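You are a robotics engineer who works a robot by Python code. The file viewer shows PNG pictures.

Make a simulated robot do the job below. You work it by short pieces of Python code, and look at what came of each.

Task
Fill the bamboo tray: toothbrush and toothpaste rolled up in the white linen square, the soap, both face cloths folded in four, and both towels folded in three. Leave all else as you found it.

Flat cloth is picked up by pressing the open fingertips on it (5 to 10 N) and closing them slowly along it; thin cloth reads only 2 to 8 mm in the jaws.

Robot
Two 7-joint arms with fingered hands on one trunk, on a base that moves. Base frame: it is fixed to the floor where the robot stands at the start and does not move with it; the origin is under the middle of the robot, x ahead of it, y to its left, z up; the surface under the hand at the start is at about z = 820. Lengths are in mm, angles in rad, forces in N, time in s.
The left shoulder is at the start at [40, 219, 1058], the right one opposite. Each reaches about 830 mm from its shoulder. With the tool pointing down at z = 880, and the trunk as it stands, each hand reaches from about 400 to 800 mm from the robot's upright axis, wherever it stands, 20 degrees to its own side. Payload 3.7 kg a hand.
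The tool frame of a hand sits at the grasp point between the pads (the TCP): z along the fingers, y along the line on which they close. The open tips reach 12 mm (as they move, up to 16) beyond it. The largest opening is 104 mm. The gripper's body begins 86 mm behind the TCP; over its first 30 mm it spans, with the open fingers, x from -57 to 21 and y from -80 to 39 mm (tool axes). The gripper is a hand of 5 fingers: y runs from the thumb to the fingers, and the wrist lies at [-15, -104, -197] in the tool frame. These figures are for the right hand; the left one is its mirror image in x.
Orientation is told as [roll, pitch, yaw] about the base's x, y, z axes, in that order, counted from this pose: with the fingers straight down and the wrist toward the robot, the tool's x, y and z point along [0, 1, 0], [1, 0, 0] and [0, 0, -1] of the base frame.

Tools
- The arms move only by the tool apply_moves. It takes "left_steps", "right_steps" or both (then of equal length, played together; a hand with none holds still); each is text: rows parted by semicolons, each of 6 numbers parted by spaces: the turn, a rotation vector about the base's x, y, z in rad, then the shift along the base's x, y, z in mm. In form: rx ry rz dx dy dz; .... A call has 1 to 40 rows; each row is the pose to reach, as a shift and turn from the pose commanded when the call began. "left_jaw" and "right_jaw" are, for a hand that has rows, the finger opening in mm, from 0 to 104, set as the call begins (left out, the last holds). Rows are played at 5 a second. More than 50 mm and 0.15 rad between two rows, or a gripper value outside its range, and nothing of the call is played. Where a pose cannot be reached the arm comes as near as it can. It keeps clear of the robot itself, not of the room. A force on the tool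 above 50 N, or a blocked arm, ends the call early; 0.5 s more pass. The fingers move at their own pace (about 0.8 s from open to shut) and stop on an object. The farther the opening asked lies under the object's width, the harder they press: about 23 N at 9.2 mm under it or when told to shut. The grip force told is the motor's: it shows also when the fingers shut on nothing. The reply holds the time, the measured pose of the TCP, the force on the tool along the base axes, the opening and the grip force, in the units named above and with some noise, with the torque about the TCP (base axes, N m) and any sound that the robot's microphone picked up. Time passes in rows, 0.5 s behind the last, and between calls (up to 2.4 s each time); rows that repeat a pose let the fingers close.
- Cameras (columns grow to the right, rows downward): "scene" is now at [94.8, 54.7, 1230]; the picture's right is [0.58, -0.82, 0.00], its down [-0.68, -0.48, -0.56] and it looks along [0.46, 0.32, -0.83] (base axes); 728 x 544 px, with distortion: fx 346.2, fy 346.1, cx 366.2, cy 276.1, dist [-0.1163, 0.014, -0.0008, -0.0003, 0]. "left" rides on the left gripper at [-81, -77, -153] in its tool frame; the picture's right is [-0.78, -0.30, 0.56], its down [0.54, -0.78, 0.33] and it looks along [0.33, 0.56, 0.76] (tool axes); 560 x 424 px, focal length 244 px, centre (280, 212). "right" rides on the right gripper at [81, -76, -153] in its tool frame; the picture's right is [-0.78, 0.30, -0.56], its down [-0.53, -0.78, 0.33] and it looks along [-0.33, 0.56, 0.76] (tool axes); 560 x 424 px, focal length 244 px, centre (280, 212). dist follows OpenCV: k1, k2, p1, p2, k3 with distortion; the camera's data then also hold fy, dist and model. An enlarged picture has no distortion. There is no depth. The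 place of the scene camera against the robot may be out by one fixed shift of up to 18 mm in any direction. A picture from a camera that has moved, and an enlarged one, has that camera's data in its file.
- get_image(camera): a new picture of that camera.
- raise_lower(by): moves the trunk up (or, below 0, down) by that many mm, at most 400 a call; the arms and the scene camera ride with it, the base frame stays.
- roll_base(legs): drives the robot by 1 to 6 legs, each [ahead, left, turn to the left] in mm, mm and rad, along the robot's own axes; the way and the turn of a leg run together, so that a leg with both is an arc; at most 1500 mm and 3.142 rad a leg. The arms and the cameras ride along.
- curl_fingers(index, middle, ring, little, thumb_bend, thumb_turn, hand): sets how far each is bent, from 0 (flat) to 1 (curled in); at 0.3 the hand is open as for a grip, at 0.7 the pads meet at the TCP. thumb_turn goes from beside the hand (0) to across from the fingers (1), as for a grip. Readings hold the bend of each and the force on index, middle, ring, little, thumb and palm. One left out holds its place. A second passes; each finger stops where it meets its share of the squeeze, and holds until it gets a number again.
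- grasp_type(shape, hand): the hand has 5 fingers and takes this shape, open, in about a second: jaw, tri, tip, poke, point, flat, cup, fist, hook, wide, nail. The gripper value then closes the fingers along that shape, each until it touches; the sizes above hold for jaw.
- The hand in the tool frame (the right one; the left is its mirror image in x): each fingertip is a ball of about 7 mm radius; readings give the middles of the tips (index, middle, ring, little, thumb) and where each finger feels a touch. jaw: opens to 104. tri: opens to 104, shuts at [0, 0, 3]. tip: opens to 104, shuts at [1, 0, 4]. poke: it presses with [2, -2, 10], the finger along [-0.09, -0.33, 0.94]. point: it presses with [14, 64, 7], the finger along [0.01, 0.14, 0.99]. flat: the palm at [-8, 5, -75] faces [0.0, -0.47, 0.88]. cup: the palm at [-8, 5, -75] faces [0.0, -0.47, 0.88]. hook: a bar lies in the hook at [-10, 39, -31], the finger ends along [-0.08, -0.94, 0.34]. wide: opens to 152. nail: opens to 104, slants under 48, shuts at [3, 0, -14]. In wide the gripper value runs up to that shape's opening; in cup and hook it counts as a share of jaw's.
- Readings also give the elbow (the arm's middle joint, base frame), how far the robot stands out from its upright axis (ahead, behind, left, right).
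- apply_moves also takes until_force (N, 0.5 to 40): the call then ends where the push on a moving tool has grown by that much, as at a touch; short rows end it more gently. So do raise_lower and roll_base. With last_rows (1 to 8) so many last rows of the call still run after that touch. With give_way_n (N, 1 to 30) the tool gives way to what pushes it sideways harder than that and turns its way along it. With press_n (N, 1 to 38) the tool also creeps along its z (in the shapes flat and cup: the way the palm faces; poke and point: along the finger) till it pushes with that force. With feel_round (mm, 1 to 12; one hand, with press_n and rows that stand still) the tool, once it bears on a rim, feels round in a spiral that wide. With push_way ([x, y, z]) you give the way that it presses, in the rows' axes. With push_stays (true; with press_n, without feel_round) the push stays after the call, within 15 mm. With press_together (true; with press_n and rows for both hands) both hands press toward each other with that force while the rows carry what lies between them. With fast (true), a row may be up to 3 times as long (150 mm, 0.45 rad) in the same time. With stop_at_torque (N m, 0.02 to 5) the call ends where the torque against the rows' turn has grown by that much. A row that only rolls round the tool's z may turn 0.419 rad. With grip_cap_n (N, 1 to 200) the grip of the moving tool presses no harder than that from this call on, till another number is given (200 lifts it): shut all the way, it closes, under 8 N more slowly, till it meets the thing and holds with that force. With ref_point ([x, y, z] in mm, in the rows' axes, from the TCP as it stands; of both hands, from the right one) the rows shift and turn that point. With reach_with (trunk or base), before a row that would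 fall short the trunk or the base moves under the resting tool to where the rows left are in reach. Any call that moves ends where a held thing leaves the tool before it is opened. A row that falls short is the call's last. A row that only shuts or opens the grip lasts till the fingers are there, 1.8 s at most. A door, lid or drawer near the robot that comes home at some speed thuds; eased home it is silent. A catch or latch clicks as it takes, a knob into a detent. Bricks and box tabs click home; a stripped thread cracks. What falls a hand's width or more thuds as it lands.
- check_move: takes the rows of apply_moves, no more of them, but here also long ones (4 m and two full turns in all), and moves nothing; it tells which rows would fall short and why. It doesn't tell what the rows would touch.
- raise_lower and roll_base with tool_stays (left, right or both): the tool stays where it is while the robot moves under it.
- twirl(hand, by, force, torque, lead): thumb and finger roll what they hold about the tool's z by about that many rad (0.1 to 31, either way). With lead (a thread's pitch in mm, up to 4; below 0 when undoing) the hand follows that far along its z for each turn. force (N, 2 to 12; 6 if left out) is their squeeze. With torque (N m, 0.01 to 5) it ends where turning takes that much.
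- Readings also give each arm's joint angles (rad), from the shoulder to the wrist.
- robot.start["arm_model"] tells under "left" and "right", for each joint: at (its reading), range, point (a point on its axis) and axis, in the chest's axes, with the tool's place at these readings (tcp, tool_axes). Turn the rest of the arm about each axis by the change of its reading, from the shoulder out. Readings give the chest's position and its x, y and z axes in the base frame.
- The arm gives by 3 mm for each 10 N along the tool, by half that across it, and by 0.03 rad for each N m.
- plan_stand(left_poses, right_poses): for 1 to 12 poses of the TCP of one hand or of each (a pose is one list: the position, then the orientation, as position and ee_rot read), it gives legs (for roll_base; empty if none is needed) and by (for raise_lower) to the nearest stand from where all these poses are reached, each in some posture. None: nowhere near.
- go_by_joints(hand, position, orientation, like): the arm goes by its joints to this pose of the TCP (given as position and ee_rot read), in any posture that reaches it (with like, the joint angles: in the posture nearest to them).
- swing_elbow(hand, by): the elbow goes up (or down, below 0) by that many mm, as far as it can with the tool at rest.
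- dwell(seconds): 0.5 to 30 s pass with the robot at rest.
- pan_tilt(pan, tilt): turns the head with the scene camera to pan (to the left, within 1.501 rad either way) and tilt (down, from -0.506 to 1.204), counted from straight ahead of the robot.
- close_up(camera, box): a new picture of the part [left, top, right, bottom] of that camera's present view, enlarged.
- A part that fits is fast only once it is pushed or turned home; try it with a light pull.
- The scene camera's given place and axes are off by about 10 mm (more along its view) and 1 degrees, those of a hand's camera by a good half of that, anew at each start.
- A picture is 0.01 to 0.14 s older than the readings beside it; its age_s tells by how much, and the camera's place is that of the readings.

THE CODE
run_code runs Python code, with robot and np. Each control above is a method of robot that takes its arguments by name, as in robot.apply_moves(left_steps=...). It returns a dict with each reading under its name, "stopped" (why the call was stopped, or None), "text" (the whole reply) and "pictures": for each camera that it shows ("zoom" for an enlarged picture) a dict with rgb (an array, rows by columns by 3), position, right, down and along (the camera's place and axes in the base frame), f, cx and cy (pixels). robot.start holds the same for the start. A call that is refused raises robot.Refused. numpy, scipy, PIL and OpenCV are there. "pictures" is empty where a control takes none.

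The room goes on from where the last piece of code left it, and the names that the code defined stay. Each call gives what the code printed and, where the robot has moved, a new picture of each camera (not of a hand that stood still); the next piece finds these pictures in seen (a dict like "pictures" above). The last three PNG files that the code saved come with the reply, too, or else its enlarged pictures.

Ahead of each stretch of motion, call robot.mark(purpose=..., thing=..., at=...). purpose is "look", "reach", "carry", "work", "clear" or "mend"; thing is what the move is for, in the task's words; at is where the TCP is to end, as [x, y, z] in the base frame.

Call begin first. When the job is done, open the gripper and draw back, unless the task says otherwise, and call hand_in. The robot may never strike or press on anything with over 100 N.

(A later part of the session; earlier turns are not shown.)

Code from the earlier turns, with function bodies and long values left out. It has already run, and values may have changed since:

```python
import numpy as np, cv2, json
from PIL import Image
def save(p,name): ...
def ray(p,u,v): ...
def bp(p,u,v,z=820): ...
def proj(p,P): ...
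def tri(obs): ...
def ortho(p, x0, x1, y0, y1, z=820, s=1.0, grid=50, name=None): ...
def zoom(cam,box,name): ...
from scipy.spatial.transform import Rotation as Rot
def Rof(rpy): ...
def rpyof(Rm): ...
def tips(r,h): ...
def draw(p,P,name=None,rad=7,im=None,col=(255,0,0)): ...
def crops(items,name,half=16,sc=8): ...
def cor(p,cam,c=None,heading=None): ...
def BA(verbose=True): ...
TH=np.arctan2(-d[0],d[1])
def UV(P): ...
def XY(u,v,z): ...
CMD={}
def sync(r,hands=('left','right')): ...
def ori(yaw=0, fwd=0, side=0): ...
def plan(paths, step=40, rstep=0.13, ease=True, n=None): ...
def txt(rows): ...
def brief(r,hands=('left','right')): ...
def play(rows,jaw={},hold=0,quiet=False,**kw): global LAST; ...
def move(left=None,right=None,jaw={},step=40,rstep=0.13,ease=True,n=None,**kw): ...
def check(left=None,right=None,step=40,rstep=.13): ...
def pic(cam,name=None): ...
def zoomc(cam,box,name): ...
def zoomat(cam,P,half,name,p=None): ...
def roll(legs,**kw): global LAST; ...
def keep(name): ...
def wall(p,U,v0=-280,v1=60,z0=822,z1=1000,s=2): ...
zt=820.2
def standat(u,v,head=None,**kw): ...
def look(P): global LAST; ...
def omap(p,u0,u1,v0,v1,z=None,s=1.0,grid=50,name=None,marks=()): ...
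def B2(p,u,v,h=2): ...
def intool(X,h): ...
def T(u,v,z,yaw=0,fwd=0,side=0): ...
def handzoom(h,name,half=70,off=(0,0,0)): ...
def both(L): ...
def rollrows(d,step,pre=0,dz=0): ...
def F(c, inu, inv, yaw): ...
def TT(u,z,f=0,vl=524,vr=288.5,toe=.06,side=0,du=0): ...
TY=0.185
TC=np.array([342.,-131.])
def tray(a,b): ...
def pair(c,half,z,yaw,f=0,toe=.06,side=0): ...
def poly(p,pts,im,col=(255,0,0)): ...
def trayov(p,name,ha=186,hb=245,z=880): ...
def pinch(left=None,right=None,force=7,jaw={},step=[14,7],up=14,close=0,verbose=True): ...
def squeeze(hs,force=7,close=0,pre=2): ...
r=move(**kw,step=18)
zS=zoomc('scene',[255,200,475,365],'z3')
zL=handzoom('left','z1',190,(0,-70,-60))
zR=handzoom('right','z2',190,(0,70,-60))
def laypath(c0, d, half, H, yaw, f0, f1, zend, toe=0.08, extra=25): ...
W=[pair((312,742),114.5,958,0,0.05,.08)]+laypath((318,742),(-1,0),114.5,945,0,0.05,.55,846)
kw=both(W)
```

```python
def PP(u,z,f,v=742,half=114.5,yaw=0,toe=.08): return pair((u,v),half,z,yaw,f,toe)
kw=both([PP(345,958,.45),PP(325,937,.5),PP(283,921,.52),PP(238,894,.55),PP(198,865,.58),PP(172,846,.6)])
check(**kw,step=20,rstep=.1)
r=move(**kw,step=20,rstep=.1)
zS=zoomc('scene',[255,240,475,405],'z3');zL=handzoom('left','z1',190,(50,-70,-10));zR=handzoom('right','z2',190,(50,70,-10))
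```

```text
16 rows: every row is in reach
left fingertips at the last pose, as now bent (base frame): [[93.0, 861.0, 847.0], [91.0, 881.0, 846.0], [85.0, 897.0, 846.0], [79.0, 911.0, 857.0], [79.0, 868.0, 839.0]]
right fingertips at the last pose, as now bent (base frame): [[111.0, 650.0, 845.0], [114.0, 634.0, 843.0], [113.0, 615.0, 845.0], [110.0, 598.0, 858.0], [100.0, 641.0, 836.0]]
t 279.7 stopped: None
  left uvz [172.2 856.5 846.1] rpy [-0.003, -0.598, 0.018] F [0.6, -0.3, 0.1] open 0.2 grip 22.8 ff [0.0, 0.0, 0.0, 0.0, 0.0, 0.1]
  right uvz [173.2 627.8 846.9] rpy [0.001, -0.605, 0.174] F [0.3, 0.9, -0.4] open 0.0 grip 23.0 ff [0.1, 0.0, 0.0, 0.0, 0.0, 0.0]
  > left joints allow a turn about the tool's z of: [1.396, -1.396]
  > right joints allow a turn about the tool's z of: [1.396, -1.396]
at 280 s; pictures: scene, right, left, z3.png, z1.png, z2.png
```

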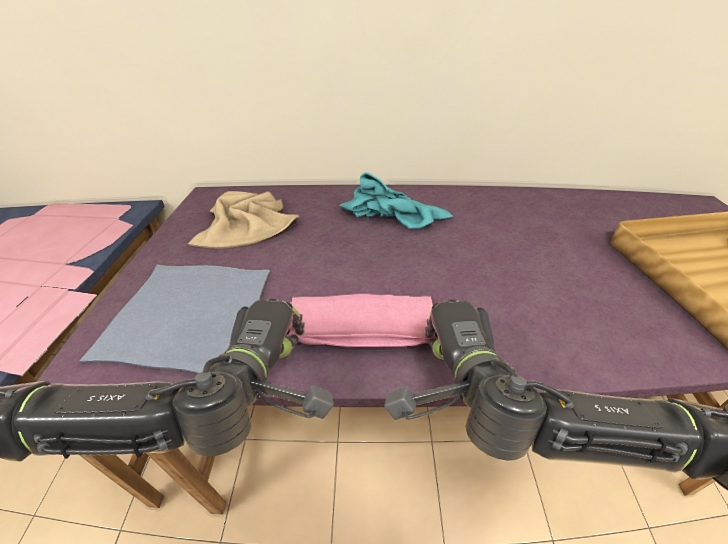

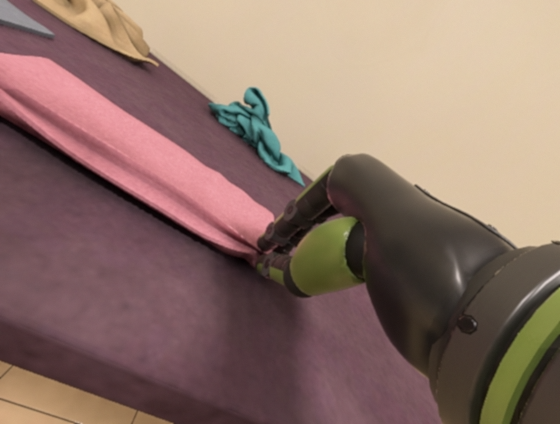

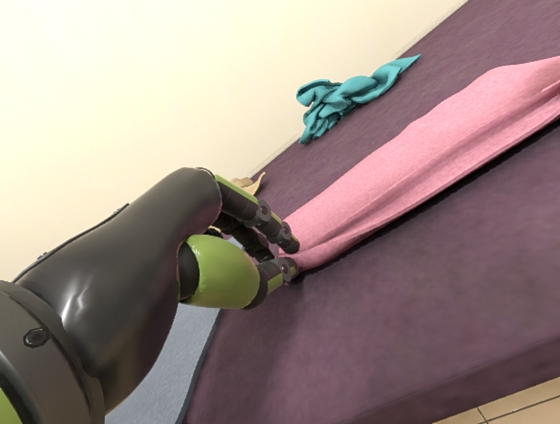

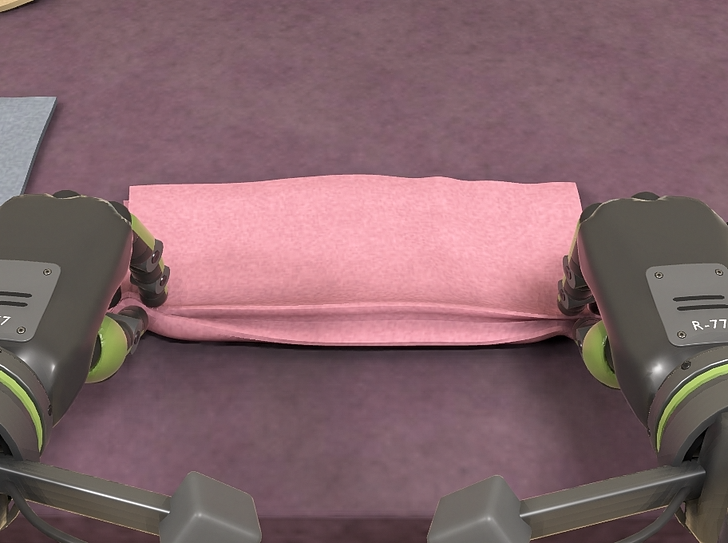

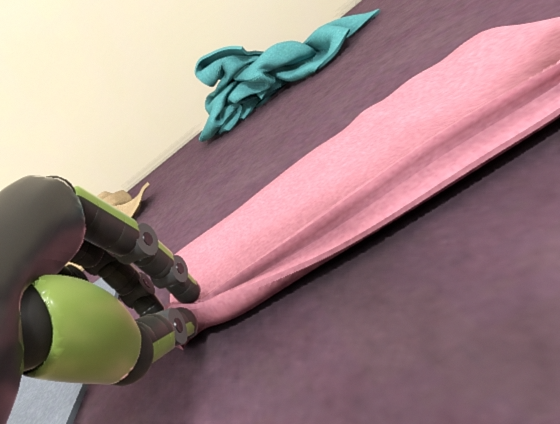

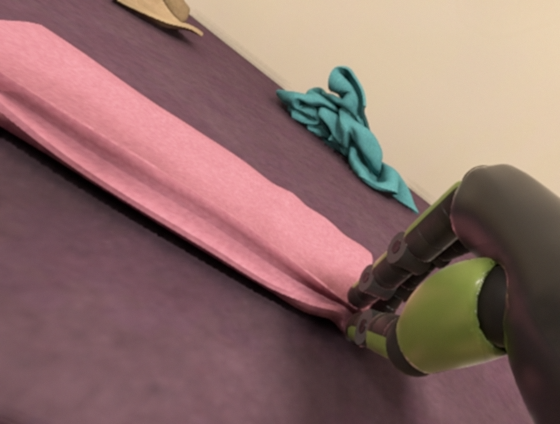

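```python
r=move(**both([PP(172,849,.58)]),jaw={'left':22,'right':22},n=1,hold=1,quiet=True)
r=move(left=[T(158,862,862,-.08,.55),T(160,900,905,-.1,.3)],right=[T(158,622,862,.08,.55),T(170,590,905,.3,.3)],step=[12,28]);sync(r)
zS=zoomc('scene',[255,240,475,405],'z3');zL=zoomat('left',XY(230,790,828),150,'z1');zR=zoomat('right',XY(230,690,828),150,'z2')
```

```text
t 282.4 stopped: None
  left uvz [159.9 900.7 905.6] rpy [-0.006, -0.295, 0.001] F [1.1, -0.2, 0.0] open 22.8 grip 0.1 ff [0.0, 0.0, 0.1, 0.0, 0.0, 0.0]
  right uvz [170.5 590.2 906.6] rpy [0.002, -0.303, 0.396] F [-0.3, 0.3, 0.3] open 23.7 grip 0.0 ff [0.0, 0.1, 0.0, 0.1, 0.1, 0.0]
  > left joints allow a turn about the tool's z of: [4.014, -1.745]
  > right joints allow a turn about the tool's z of: [1.92, -3.84]
at 282 s; pictures: scene, right, left, z3.png, z1.png, z2.png
```

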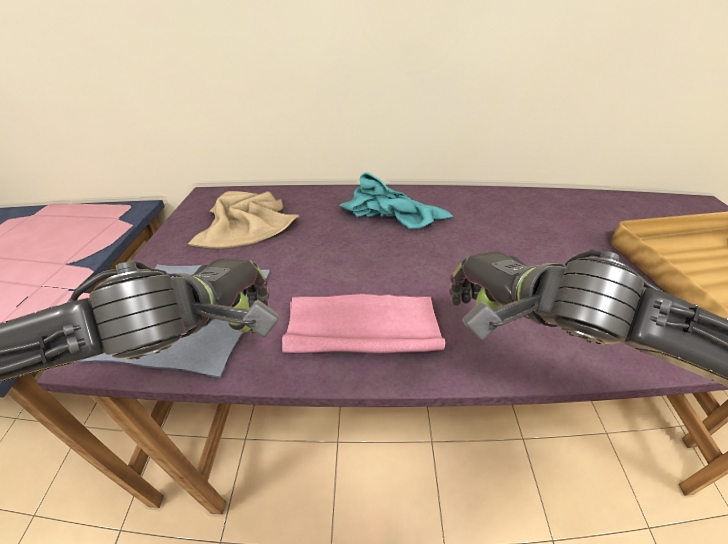

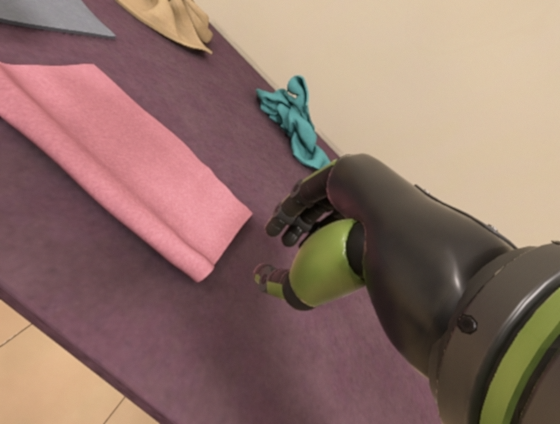

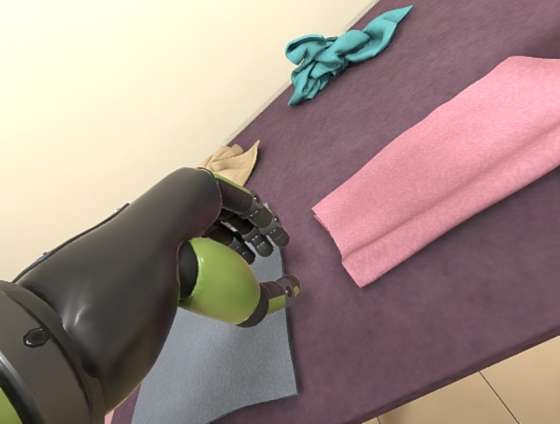

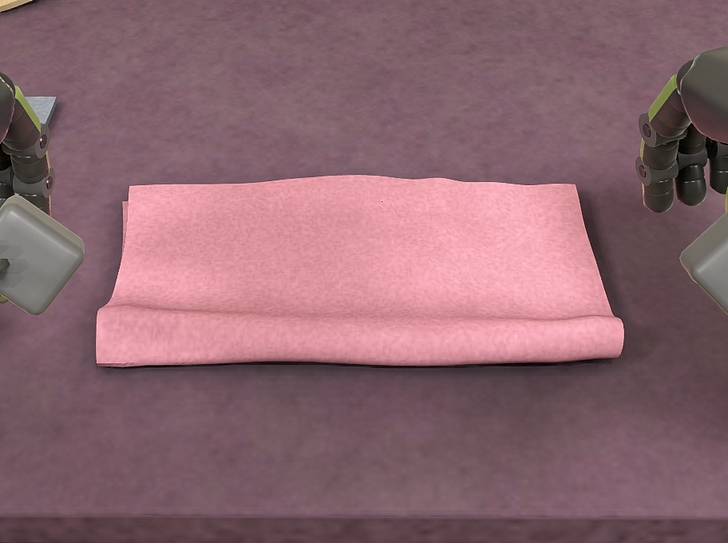

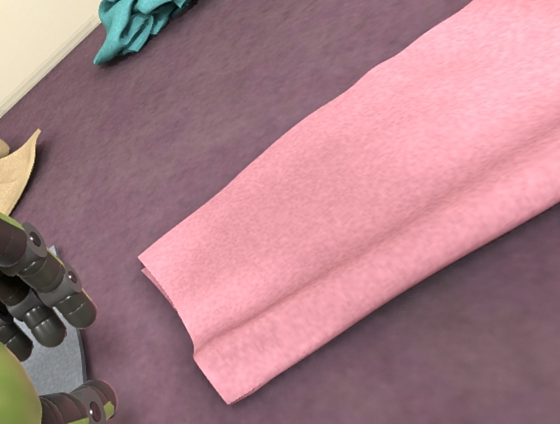

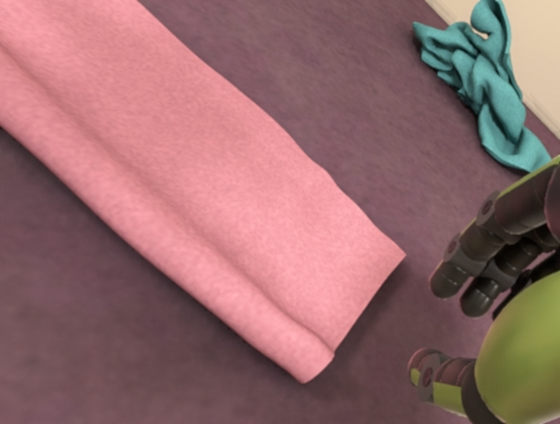

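```python
for uv,h in [((130,186),8),((577,184),8),((123,202),4),((97,365),3),((620,356),3),((360,176),8),((360,366),3)]: print(B2(zS,*uv,h))
H2=np.pi/2
kw=dict(right=[T(185,660,915,.9,.1),T(203,742,870,H2,0)],left=[T(170,940,940,-.05,.15),T(180,970,990,0,0)])
check(**kw)
robot.mark(purpose='reach',thing='pink face cloth',at=list(XY(203,742,838)))
r=move(**kw,jaw={'right':60},quiet=True)
r=pinch(right=(203,742.5,839,H2,0),force=8)
zS=zoomc('scene',[255,240,475,405],'z1')
robot.mark(purpose='work',thing='fold the pink face cloth in four',at=list(XY(203,742,975)))
r=move(right=[T(203,742.5,880,H2)],step=10,ease=False);sync(r)
zS=zoomc('scene',[255,240,475,405],'z3');zR=handzoom('right','z2',170)
```

```text
[279.8 874.5 828.2]
[282.8 615.1 828.2]
[270.6 877.5 824.2]
[155.1 870.2 823.2]
[162.  610.  823.2]
[289.  741.2 828.2]
[155.1 739.8 823.2]
12 rows: every row is in reach
left fingertips at the last pose, as now bent (base frame): [[100.0, 978.0, 986.0], [99.0, 995.0, 986.0], [97.0, 1012.0, 990.0], [98.0, 1027.0, 1002.0], [63.0, 980.0, 987.0]]
right fingertips at the last pose, as now bent (base frame): [[119.0, 775.0, 865.0], [136.0, 777.0, 865.0], [153.0, 780.0, 869.0], [167.0, 783.0, 881.0], [129.0, 739.0, 866.0]]
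{'right': (array([202.8, 742.1, 836.7]), 7.1)}
t 291.3 stopped: None
  right uvz [204.7 741.9 835.7] rpy [-0.004, 0.001, 1.67] F [0.5, -1.8, 8.3] open 0.0 grip 23.1 ff [0.1, 0.0, 0.0, 0.0, 0.0, 0.1]
  > right joints allow a turn about the tool's z of: [3.491, -1.047]
[6.0, -1.6, 2.8] [-9.8, -1.1, 4.2] [1.3, -22.0, 3.2]
t 292.7 stopped: None
  right uvz [200.8 742.6 879.1] rpy [0.0, -0.002, 1.669] F [0.4, -0.2, 0.5] open 0.0 grip 22.9 ff [0.1, 0.0, 0.0, 0.0, 0.1, 0.0]
  > right joints allow a turn about the tool's z of: [3.491, -1.047]
at 293 s; pictures: scene, right, left, z1.png, z3.png, z2.png
```

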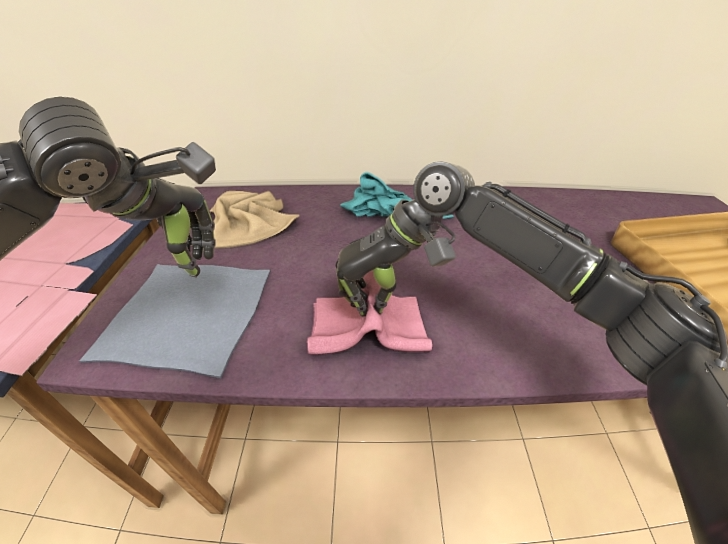

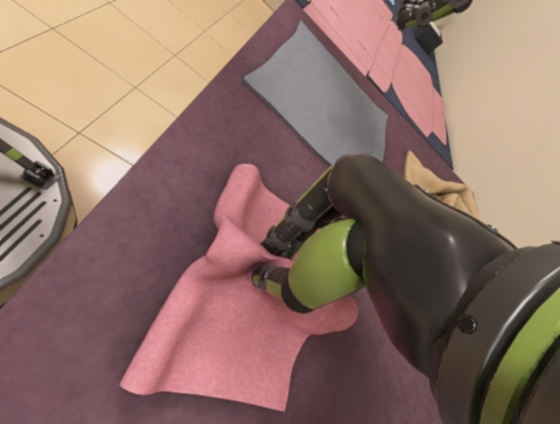

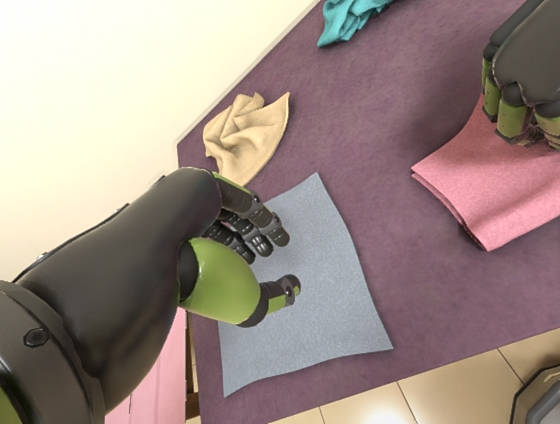

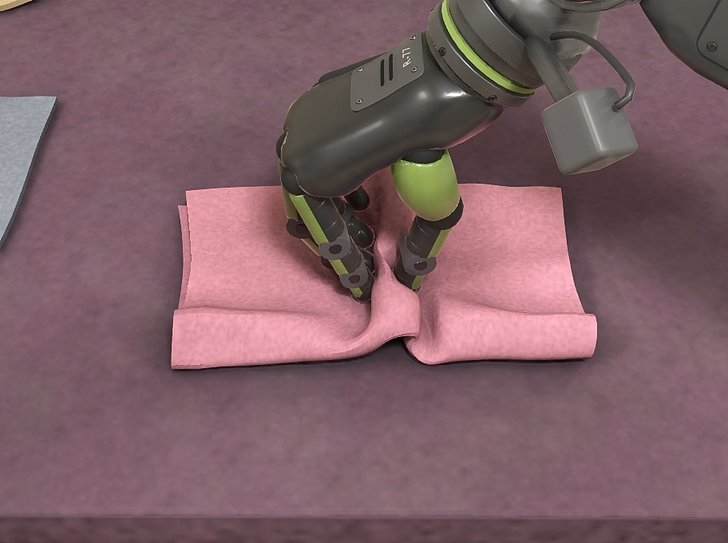

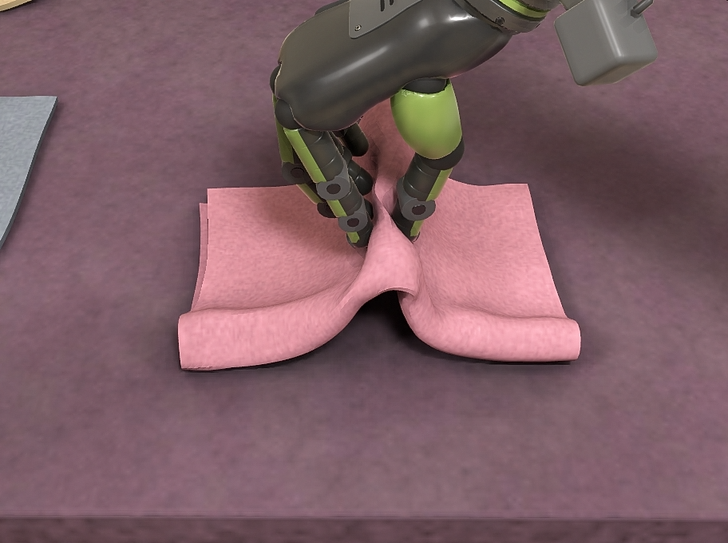

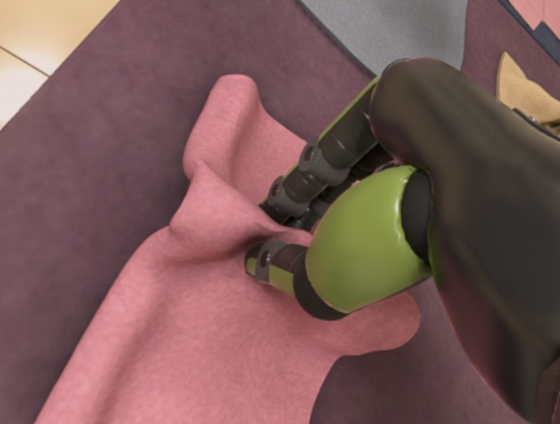

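```python
kw=dict(right=[T(203,742.5,930,H2),T(205,735,985,1.4),T(200,680,1030,.75),T(185,620,1040,TY)])
check(**kw,step=[18,22,30,30])
r=move(**kw,step=[18,22,30,30])
zS=zoomat('scene',np.array(r['right_position'])-[0,0,60],110,'z3');zR=handzoom('right','z2',170,(0,0,-50))
```

```text
16 rows: every row is in reach
right fingertips at the last pose, as now bent (base frame): [[119.0, 641.0, 1037.0], [125.0, 626.0, 1036.0], [130.0, 609.0, 1040.0], [136.0, 595.0, 1053.0], [101.0, 631.0, 1037.0]]
t 297.0 stopped: None
  right uvz [ 184.5  619.1 1040.7] rpy [0.006, 0.003, 0.294] F [-0.6, 0.3, -0.2] open 0.0 grip 23.8 ff [0.0, 0.0, 0.0, 0.0, 0.0, 0.0]
  > right joints allow a turn about the tool's z of: [2.269, -2.094]
at 298 s; pictures: scene, right, z3.png, z2.png
```

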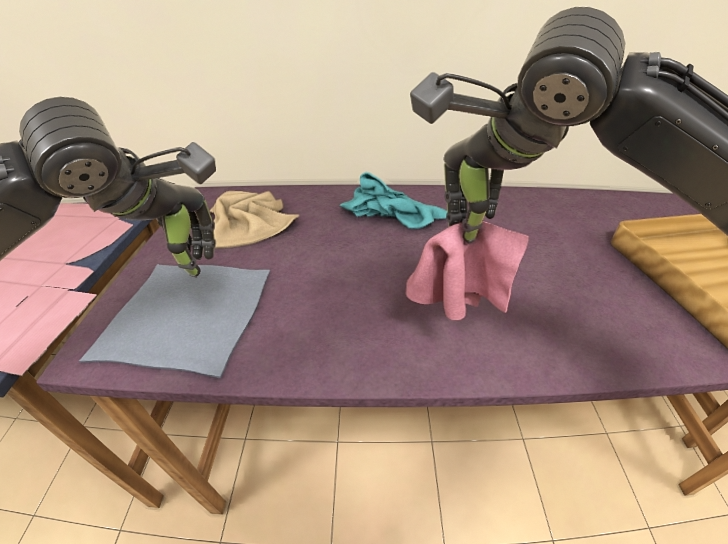

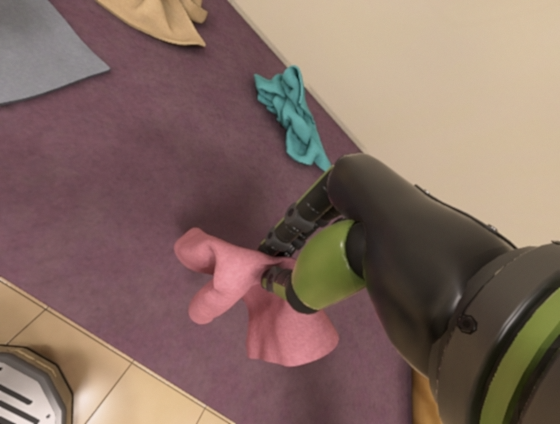

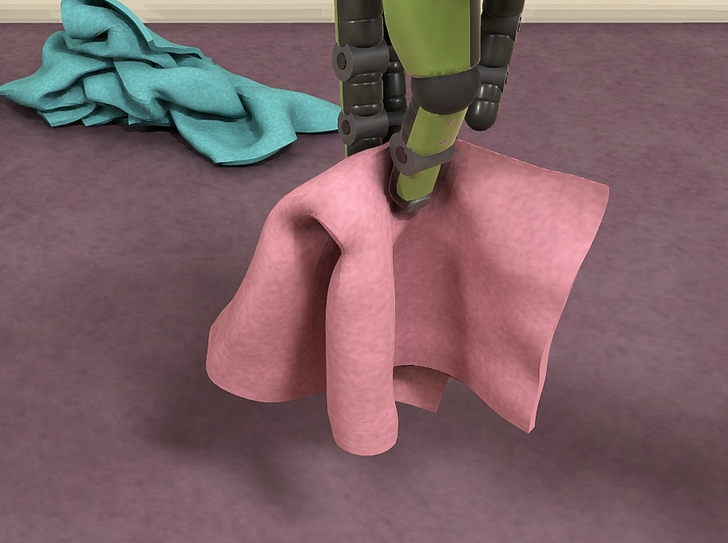

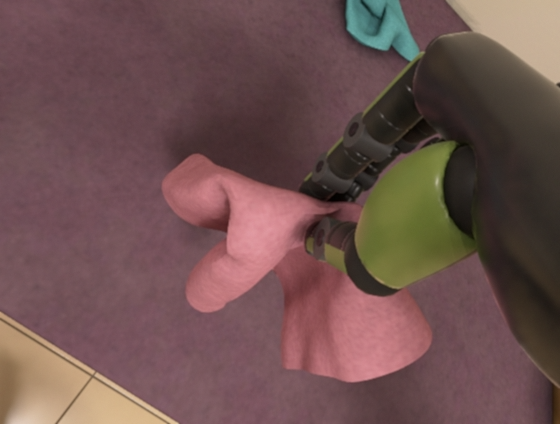

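```python
robot.mark(purpose='carry',thing='pink face cloth',at=list(XY(*tray(-48,-145),850)))
r=standat(-262,-110);print(r['clock'])
def TR(a,b,z,f=0,yaw=0,side=0): return T(*tray(a,b),z,TY+yaw,f,side)
W=[TR(-205,-145,1020,-.1),TR(-228,-145,968,-.2),TR(-178,-145,936,-.4),TR(-125,-145,905,-.55),TR(-82,-145,874,-.65),TR(-55,-145,855,-.7)]
check(right=W,step=20)
```

```text
base [-250.5, -140.3, 0.102] None
stand uv [-263.3 -114.4] 0.0011851283050837574
306.7
20 rows: every row is in reach
right fingertips at the last pose, as now bent (base frame): [[337.0, -245.0, 855.0], [343.0, -260.0, 850.0], [350.0, -277.0, 854.0], [364.0, -288.0, 864.0], [328.0, -260.0, 866.0]]
at 307 s; pictures: scene, right, left
```

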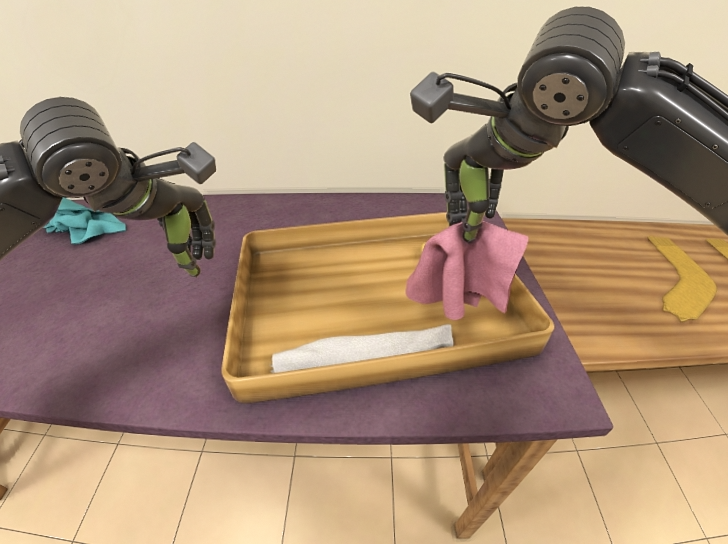

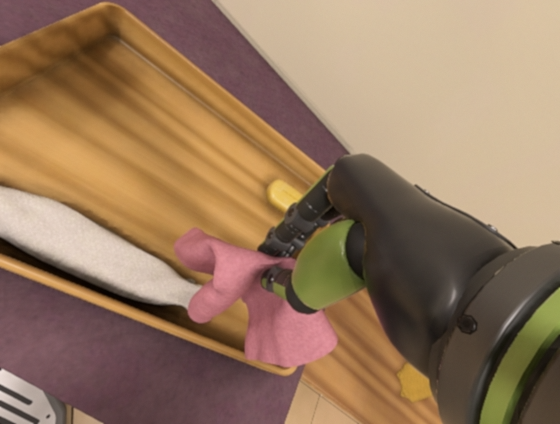

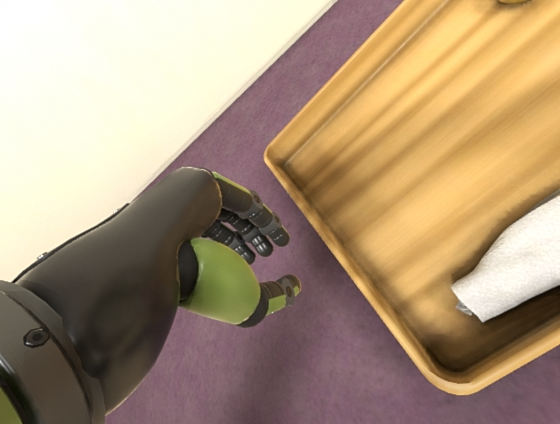

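```python
W=[TR(-205,-142,1022,-.15),TR(-240,-145,970,-.3),TR(-185,-145,935,-.45),TR(-130,-145,908,-.58)]
check(right=W,step=22)
r=move(right=W,step=22)
zS=zoomat('scene',XY(*tray(-170,-160),890),90,'z3');zR=handzoom('right','z2',170,(-30,0,-20))
```

```text
15 rows: every row is in reach
right fingertips at the last pose, as now bent (base frame): [[265.0, -266.0, 908.0], [272.0, -281.0, 903.0], [278.0, -298.0, 907.0], [291.0, -310.0, 918.0], [255.0, -282.0, 917.0]]
t 312.4 stopped: None
  right uvz [ 242.5 -297.6  908.9] rpy [-0.008, 0.576, 0.281] F [-1.2, 0.2, -0.6] open 0.0 grip 23.2 ff [0.0, 0.0, 0.0, 0.1, 0.1, 0.1]
  > right joints allow a turn about the tool's z of: [1.745, -1.396]
at 313 s; pictures: scene, right, z3.png, z2.png
```

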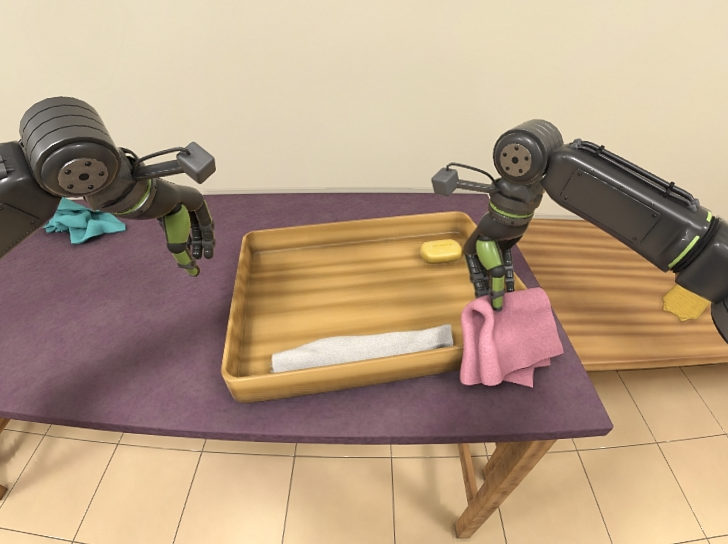

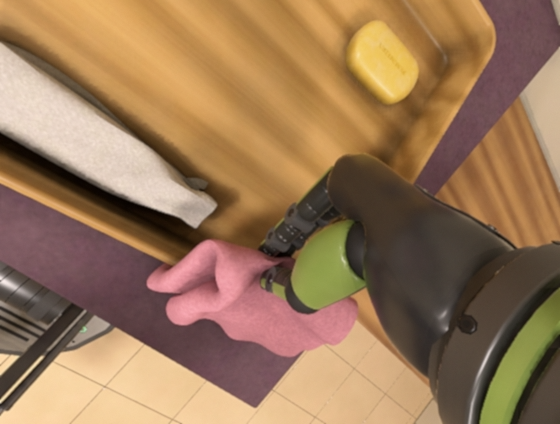

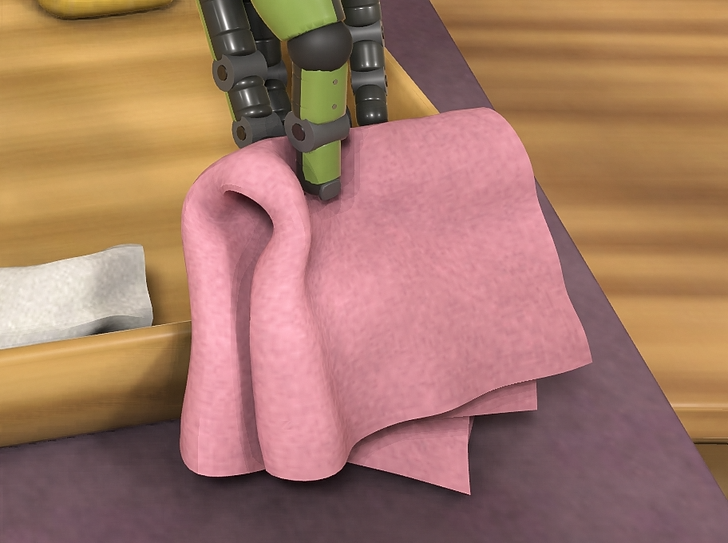

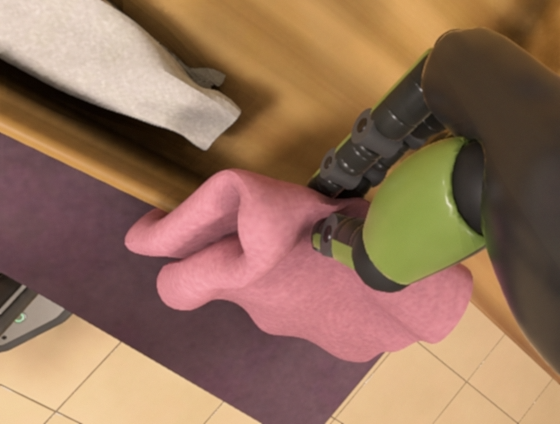

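```python
def AB(P):
    q=UV(P);d=q[:2]-TC;return np.array([d@[np.cos(TY),np.sin(TY)],d@[-np.sin(TY),np.cos(TY)],q[2]])
print(AB(tri([(zS,592,362),(zR,365,360)])[0]),AB(tri([(zS,215,474),(zR,128,245)])[0]),AB(tri([(zS,303,479),(zR,162,293)])[0]),AB(tri([(zS,500,115),(zR,470,285)])[0]))
W=[TR(-88,-136,885,-.66),TR(-55,-134,866,-.7),TR(-42,-134,853,-.72)]
check(right=W,step=12)
r=move(right=W,step=12)
zS=zoomat('scene',XY(*tray(-110,-160),850),80,'z3');zR=handzoom('right','z2',190,(-40,0,-10))
```

```text
[-216.9 -241.8  871.2] [-222.6  -89.4  846.1] [-235.2 -117.2  854.2] [-136.4 -231.6  925.1]
10 rows: every row is in reach
right fingertips at the last pose, as now bent (base frame): [[346.0, -231.0, 854.0], [352.0, -246.0, 848.0], [359.0, -263.0, 852.0], [373.0, -274.0, 862.0], [336.0, -245.0, 864.0]]
t 315.8 stopped: None
  right uvz [ 326.8 -269.8  853.7] rpy [-0.005, 0.717, 0.281] F [-1.1, -0.8, 0.1] open 0.0 grip 22.7 ff [0.0, 0.0, 0.0, 0.0, 0.0, 0.0]
  > right joints allow a turn about the tool's z of: [0.698, -0.175]
at 316 s; pictures: scene, right, z3.png, z2.png
```

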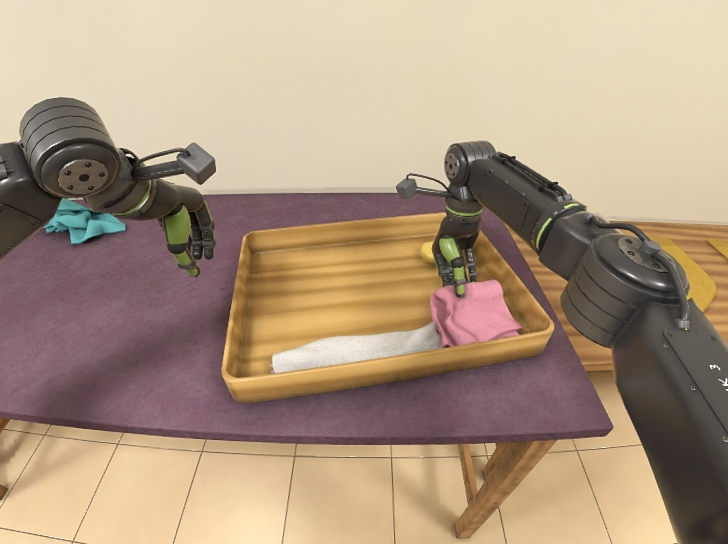

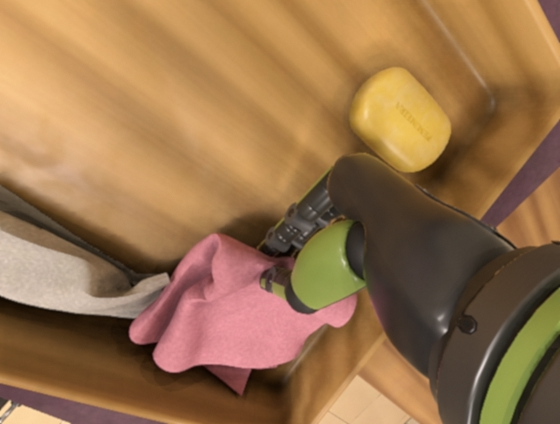

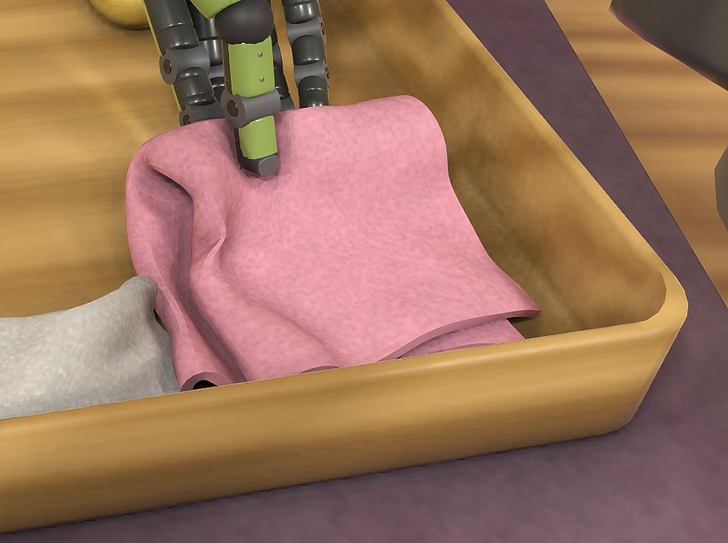

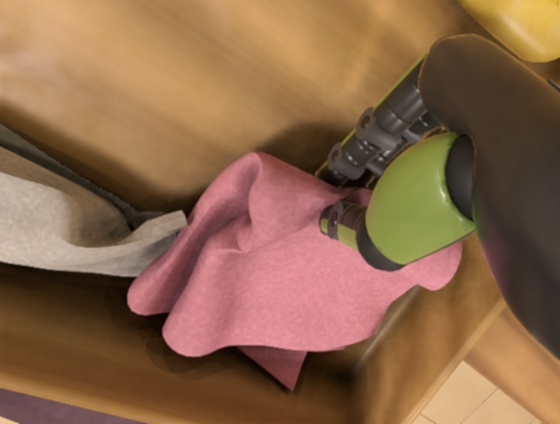

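```python
robot.mark(purpose='clear',thing='pink face cloth',at=list(XY(*tray(-60,-120),960)))
r=move(right=[TR(-42,-134,856,-.68)],jaw={'right':32},n=1,hold=2,quiet=True)
W=[TR(-28,-134,872,-.5),TR(-30,-130,910,-.4),TR(-50,-120,955,-.4)];check(right=W,step=15)
r=move(right=W,step=[10,20,25]);sync(r)
zS=zoomat('scene',XY(*tray(-110,-160),850),65,'z3');zR=zoomat('right',XY(*tray(-110,-160),840),100,'z2')
```

```text
9 rows: every row is in reach
right fingertips at the last pose, as now bent (base frame): [[358.0, -213.0, 942.0], [363.0, -229.0, 942.0], [368.0, -244.0, 946.0], [379.0, -257.0, 956.0], [317.0, -231.0, 962.0]]
t 319.1 stopped: None
  right uvz [ 316.3 -259.2  956.2] rpy [0.001, 0.402, 0.289] F [0.1, -0.6, 0.1] open 32.2 grip 0.2 ff [0.0, 0.0, 0.0, 0.0, 0.0, 0.0]
  > right joints allow a turn about the tool's z of: [1.396, -1.047]
at 319 s; pictures: scene, right, z3.png, z2.png
```

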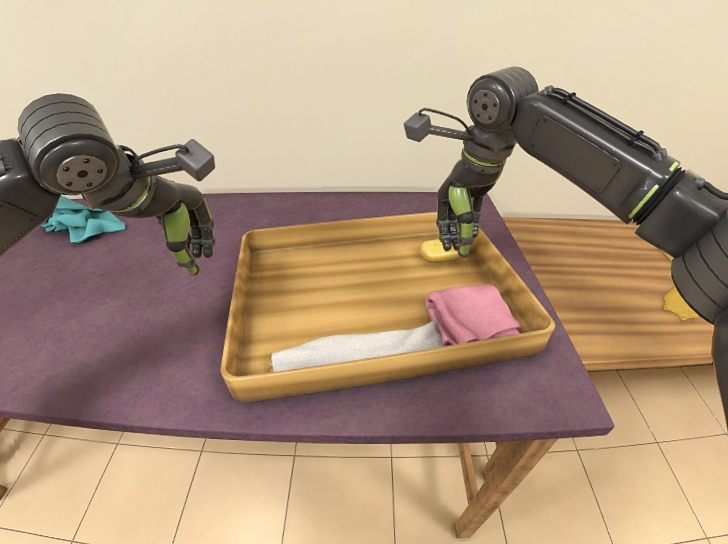

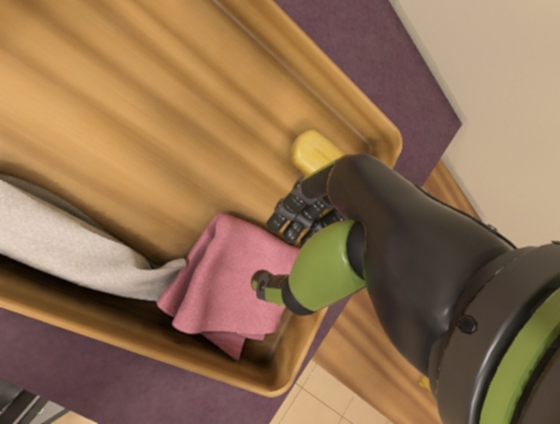

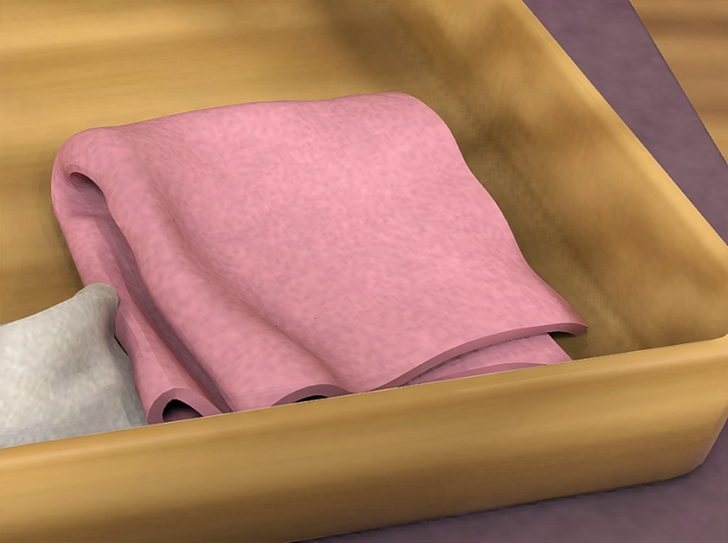

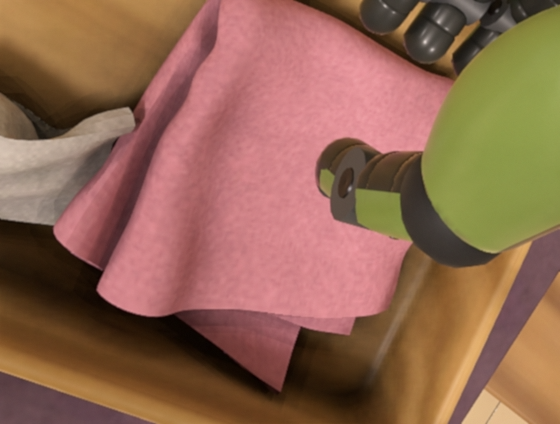

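```python
A=keep('n')
print('T1',AB(tri([(zS,586,328),(zR,388,312)])[0]),tri([(zS,586,328),(zR,388,312)])[1])
for n,uv,z in [('T2',(350,333),838),('B1',(281,391),828),('B1 side',(300,328),828),('B1 edge',(180,317),828),('top tube',(115,310),845),('bottom tube',(70,250),838)]: print(n,AB(bp(zR,*uv,z=z)))
def tmap(p,a0,a1,b0,b1,z,s=3,grid=20,name=None):
    q=dict(p);ea=np.r_[Rot.from_euler('z',TH+TY).apply([1,0,0])];eb=np.cross([0,0,1],ea);M=np.array([ea,eb,[0,0,1]])
    for k in('right','down','along'): q[k]=M@p[k]
    q['position']=M@(p['position']-XY(*TC,0))
    return ortho(q,a0,a1,b0,b1,z=z,s=s,grid=grid,name=name)
a=tmap(A['right'],-200,10,-260,-50,838);b=tmap(zS,-200,10,-260,-50,845);Image.fromarray(np.hstack([a,b])).save('o1.png')
```

```text
T1 [-129.6 -232.9  832. ] [np.float64(1.1329379466877052), np.float64(1.1329379466876606)]
T2 [-143.3 -217.6  838. ]
B1 [-179.7 -205.6  828. ]
B1 side [-152.5 -199.2  828. ]
B1 edge [-166.9 -146.6  828. ]
top tube [-167.3 -116.4  845. ]
bottom tube [-155.9  -90.7  838. ]
at 319 s; pictures: o1.png
```

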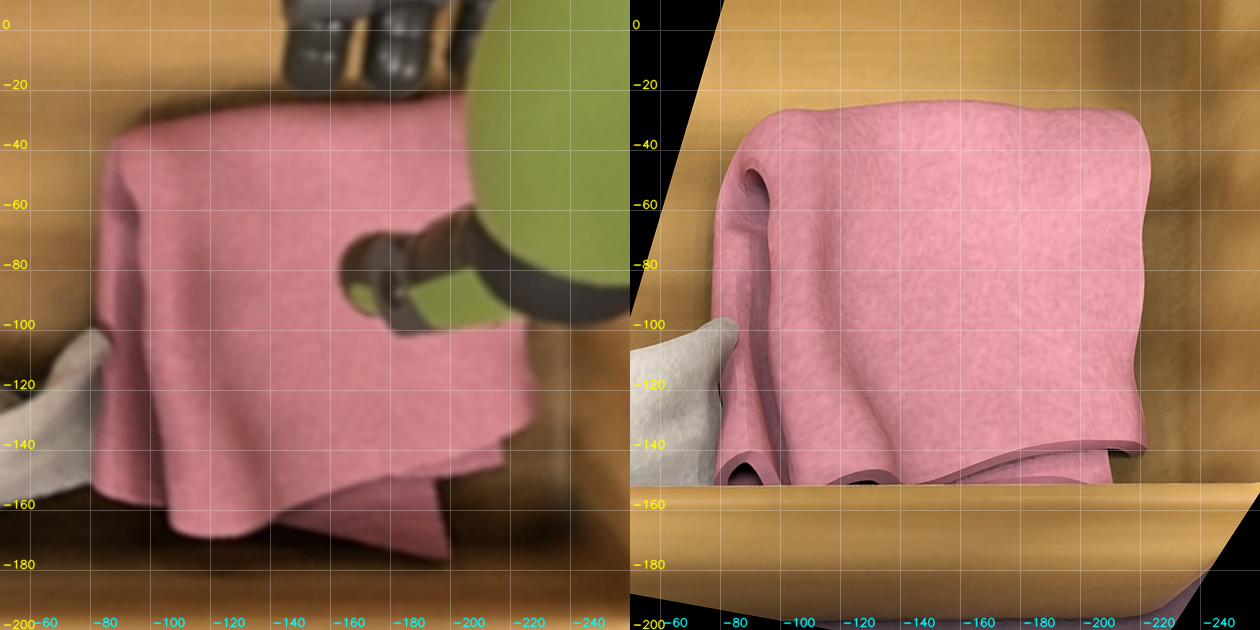

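```python
def ontray(p,u,v,a=None,b=None):
    o,d=ray(p,u,v);A0=AB(o);A1=AB(o+d);dd=A1-A0
    t=((a-A0[0])/dd[0]) if a is not None else ((b-A0[1])/dd[1]);return A0+t*dd
for o in [[(zS,318,388),(zR,118,312)],[(zS,305,390),(zR,108,305)],[(zS,180,392),(zR,64,245)],[(zS,78,150),(zR,218,3)],[(zS,450,336),(zR,260,311)]]:
    X,e=tri(o);print(AB(X),np.round(e,1))
zS2=zoomc('scene',[425,300,485,350],'z1')
for hand,yw in(('right',.21+H2),('left',.21-H2)):
    W=[TR(-110,-110 if hand=='right' else -40,930,0,yw*.7),TR(-138,-114,885,0,yw),TR(-138,-114,856,0,yw)]
    check(**{hand:W})
```

```text
[-162.  -116.9  863.9] [3.9 3.9]
[-161.4 -112.9  863.2] [4.3 4.3]
[-149.8  -85.7  855.3] [0.6 0.6]
[-47.8 -87.7 856.7] [1.9 1.9]
[-145.  -168.4  856.3] [3. 3.]
19 rows: every row is in reach
right fingertips at the last pose, as now bent (base frame): [[236.0, -225.0, 851.0], [251.0, -217.0, 851.0], [265.0, -210.0, 855.0], [278.0, -200.0, 867.0], [263.0, -264.0, 852.0]]
15 rows: every row is in reach
left fingertips at the last pose, as now bent (base frame): [[255.0, -263.0, 852.0], [270.0, -255.0, 852.0], [285.0, -247.0, 856.0], [300.0, -242.0, 868.0], [243.0, -227.0, 853.0]]
at 319 s; pictures: scene, z1.png
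```

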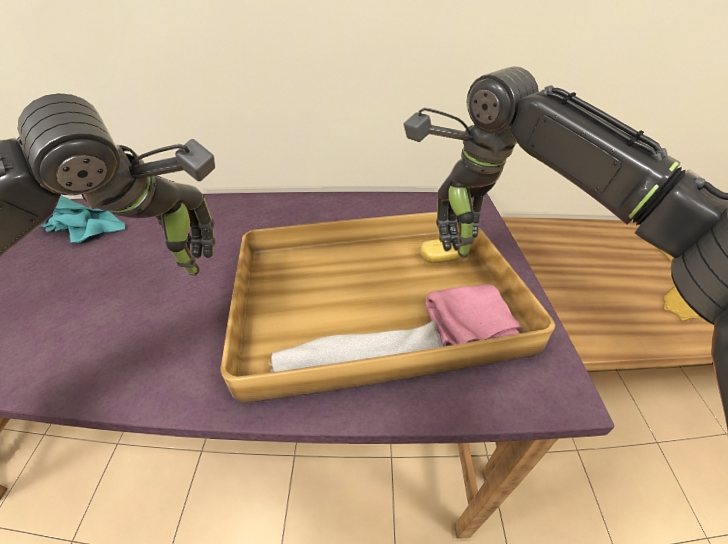

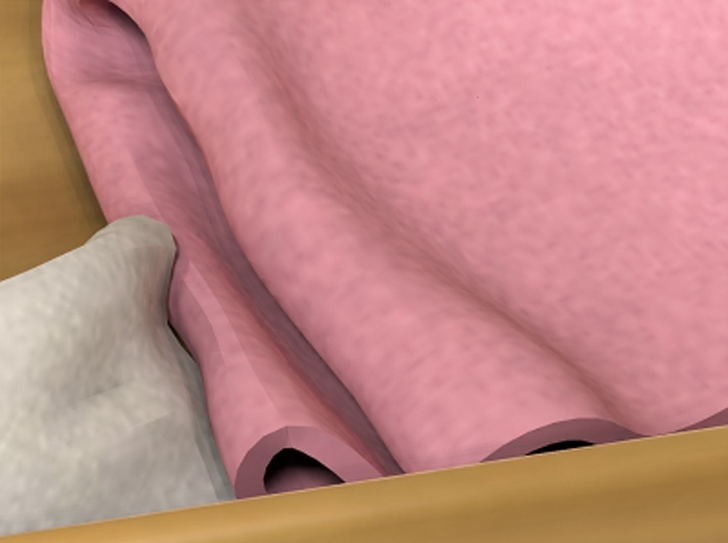

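```python
yw=.21+H2
robot.mark(purpose='mend',thing='pink face cloth',at=list(TR(-136,-117,851)[0]))
r=move(right=[TR(-105,-118,935,-.1,yw*.6),TR(-136,-117,890,0,yw),TR(-136,-117,852,0,yw)],jaw={'right':27},step=[35,25,12])
zS=zoomc('scene',[415,280,525,365],'z1')
r=move(right=[(None,None)],jaw={'right':0},hold=2);print(r['right_fingertips'])
r=move(right=[TR(-131,-113,880,0,yw-.08)],step=9,ease=False)
zS=zoomc('scene',[415,280,525,365],'z3');zR=handzoom('right','z2',170,(0,0,-20))
```

```text
t 324.5 stopped: None
  right uvz [ 227.7 -269.2  851.5] rpy [0.001, -0.004, 2.063] F [-1.2, -0.9, 1.7] open 26.1 grip 0.0 ff [0.0, 0.0, 0.1, 0.0, 0.1, 0.1]
  > right joints allow a turn about the tool's z of: [4.014, -1.745]
t 325.6 stopped: None
  right uvz [ 227.9 -269.2  851.9] rpy [-0.001, -0.004, 2.063] F [0.2, -0.1, 1.9] open 0.0 grip 0.1 ff [0.0, 0.0, 0.0, 0.0, 0.1, 0.1]
  > right joints allow a turn about the tool's z of: [4.014, -1.745]
[[5.7, 7.7, 4.9], [-10.9, 5.6, 5.3], [-26.8, 7.1, 1.2], [-43.3, 6.3, -12.1], [-0.7, -15.8, 3.7]]
t 327.0 stopped: None
  right uvz [ 232.6 -265.   879.1] rpy [-0.003, 0.0, 1.983] F [-0.4, -0.3, -0.6] open 0.0 grip 22.6 ff [0.0, 0.1, 0.0, 0.0, 0.0, 0.0]
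  > right joints allow a turn about the tool's z of: [4.189, -1.92]
at 327 s; pictures: scene, right, z1.png, z3.png, z2.png
```

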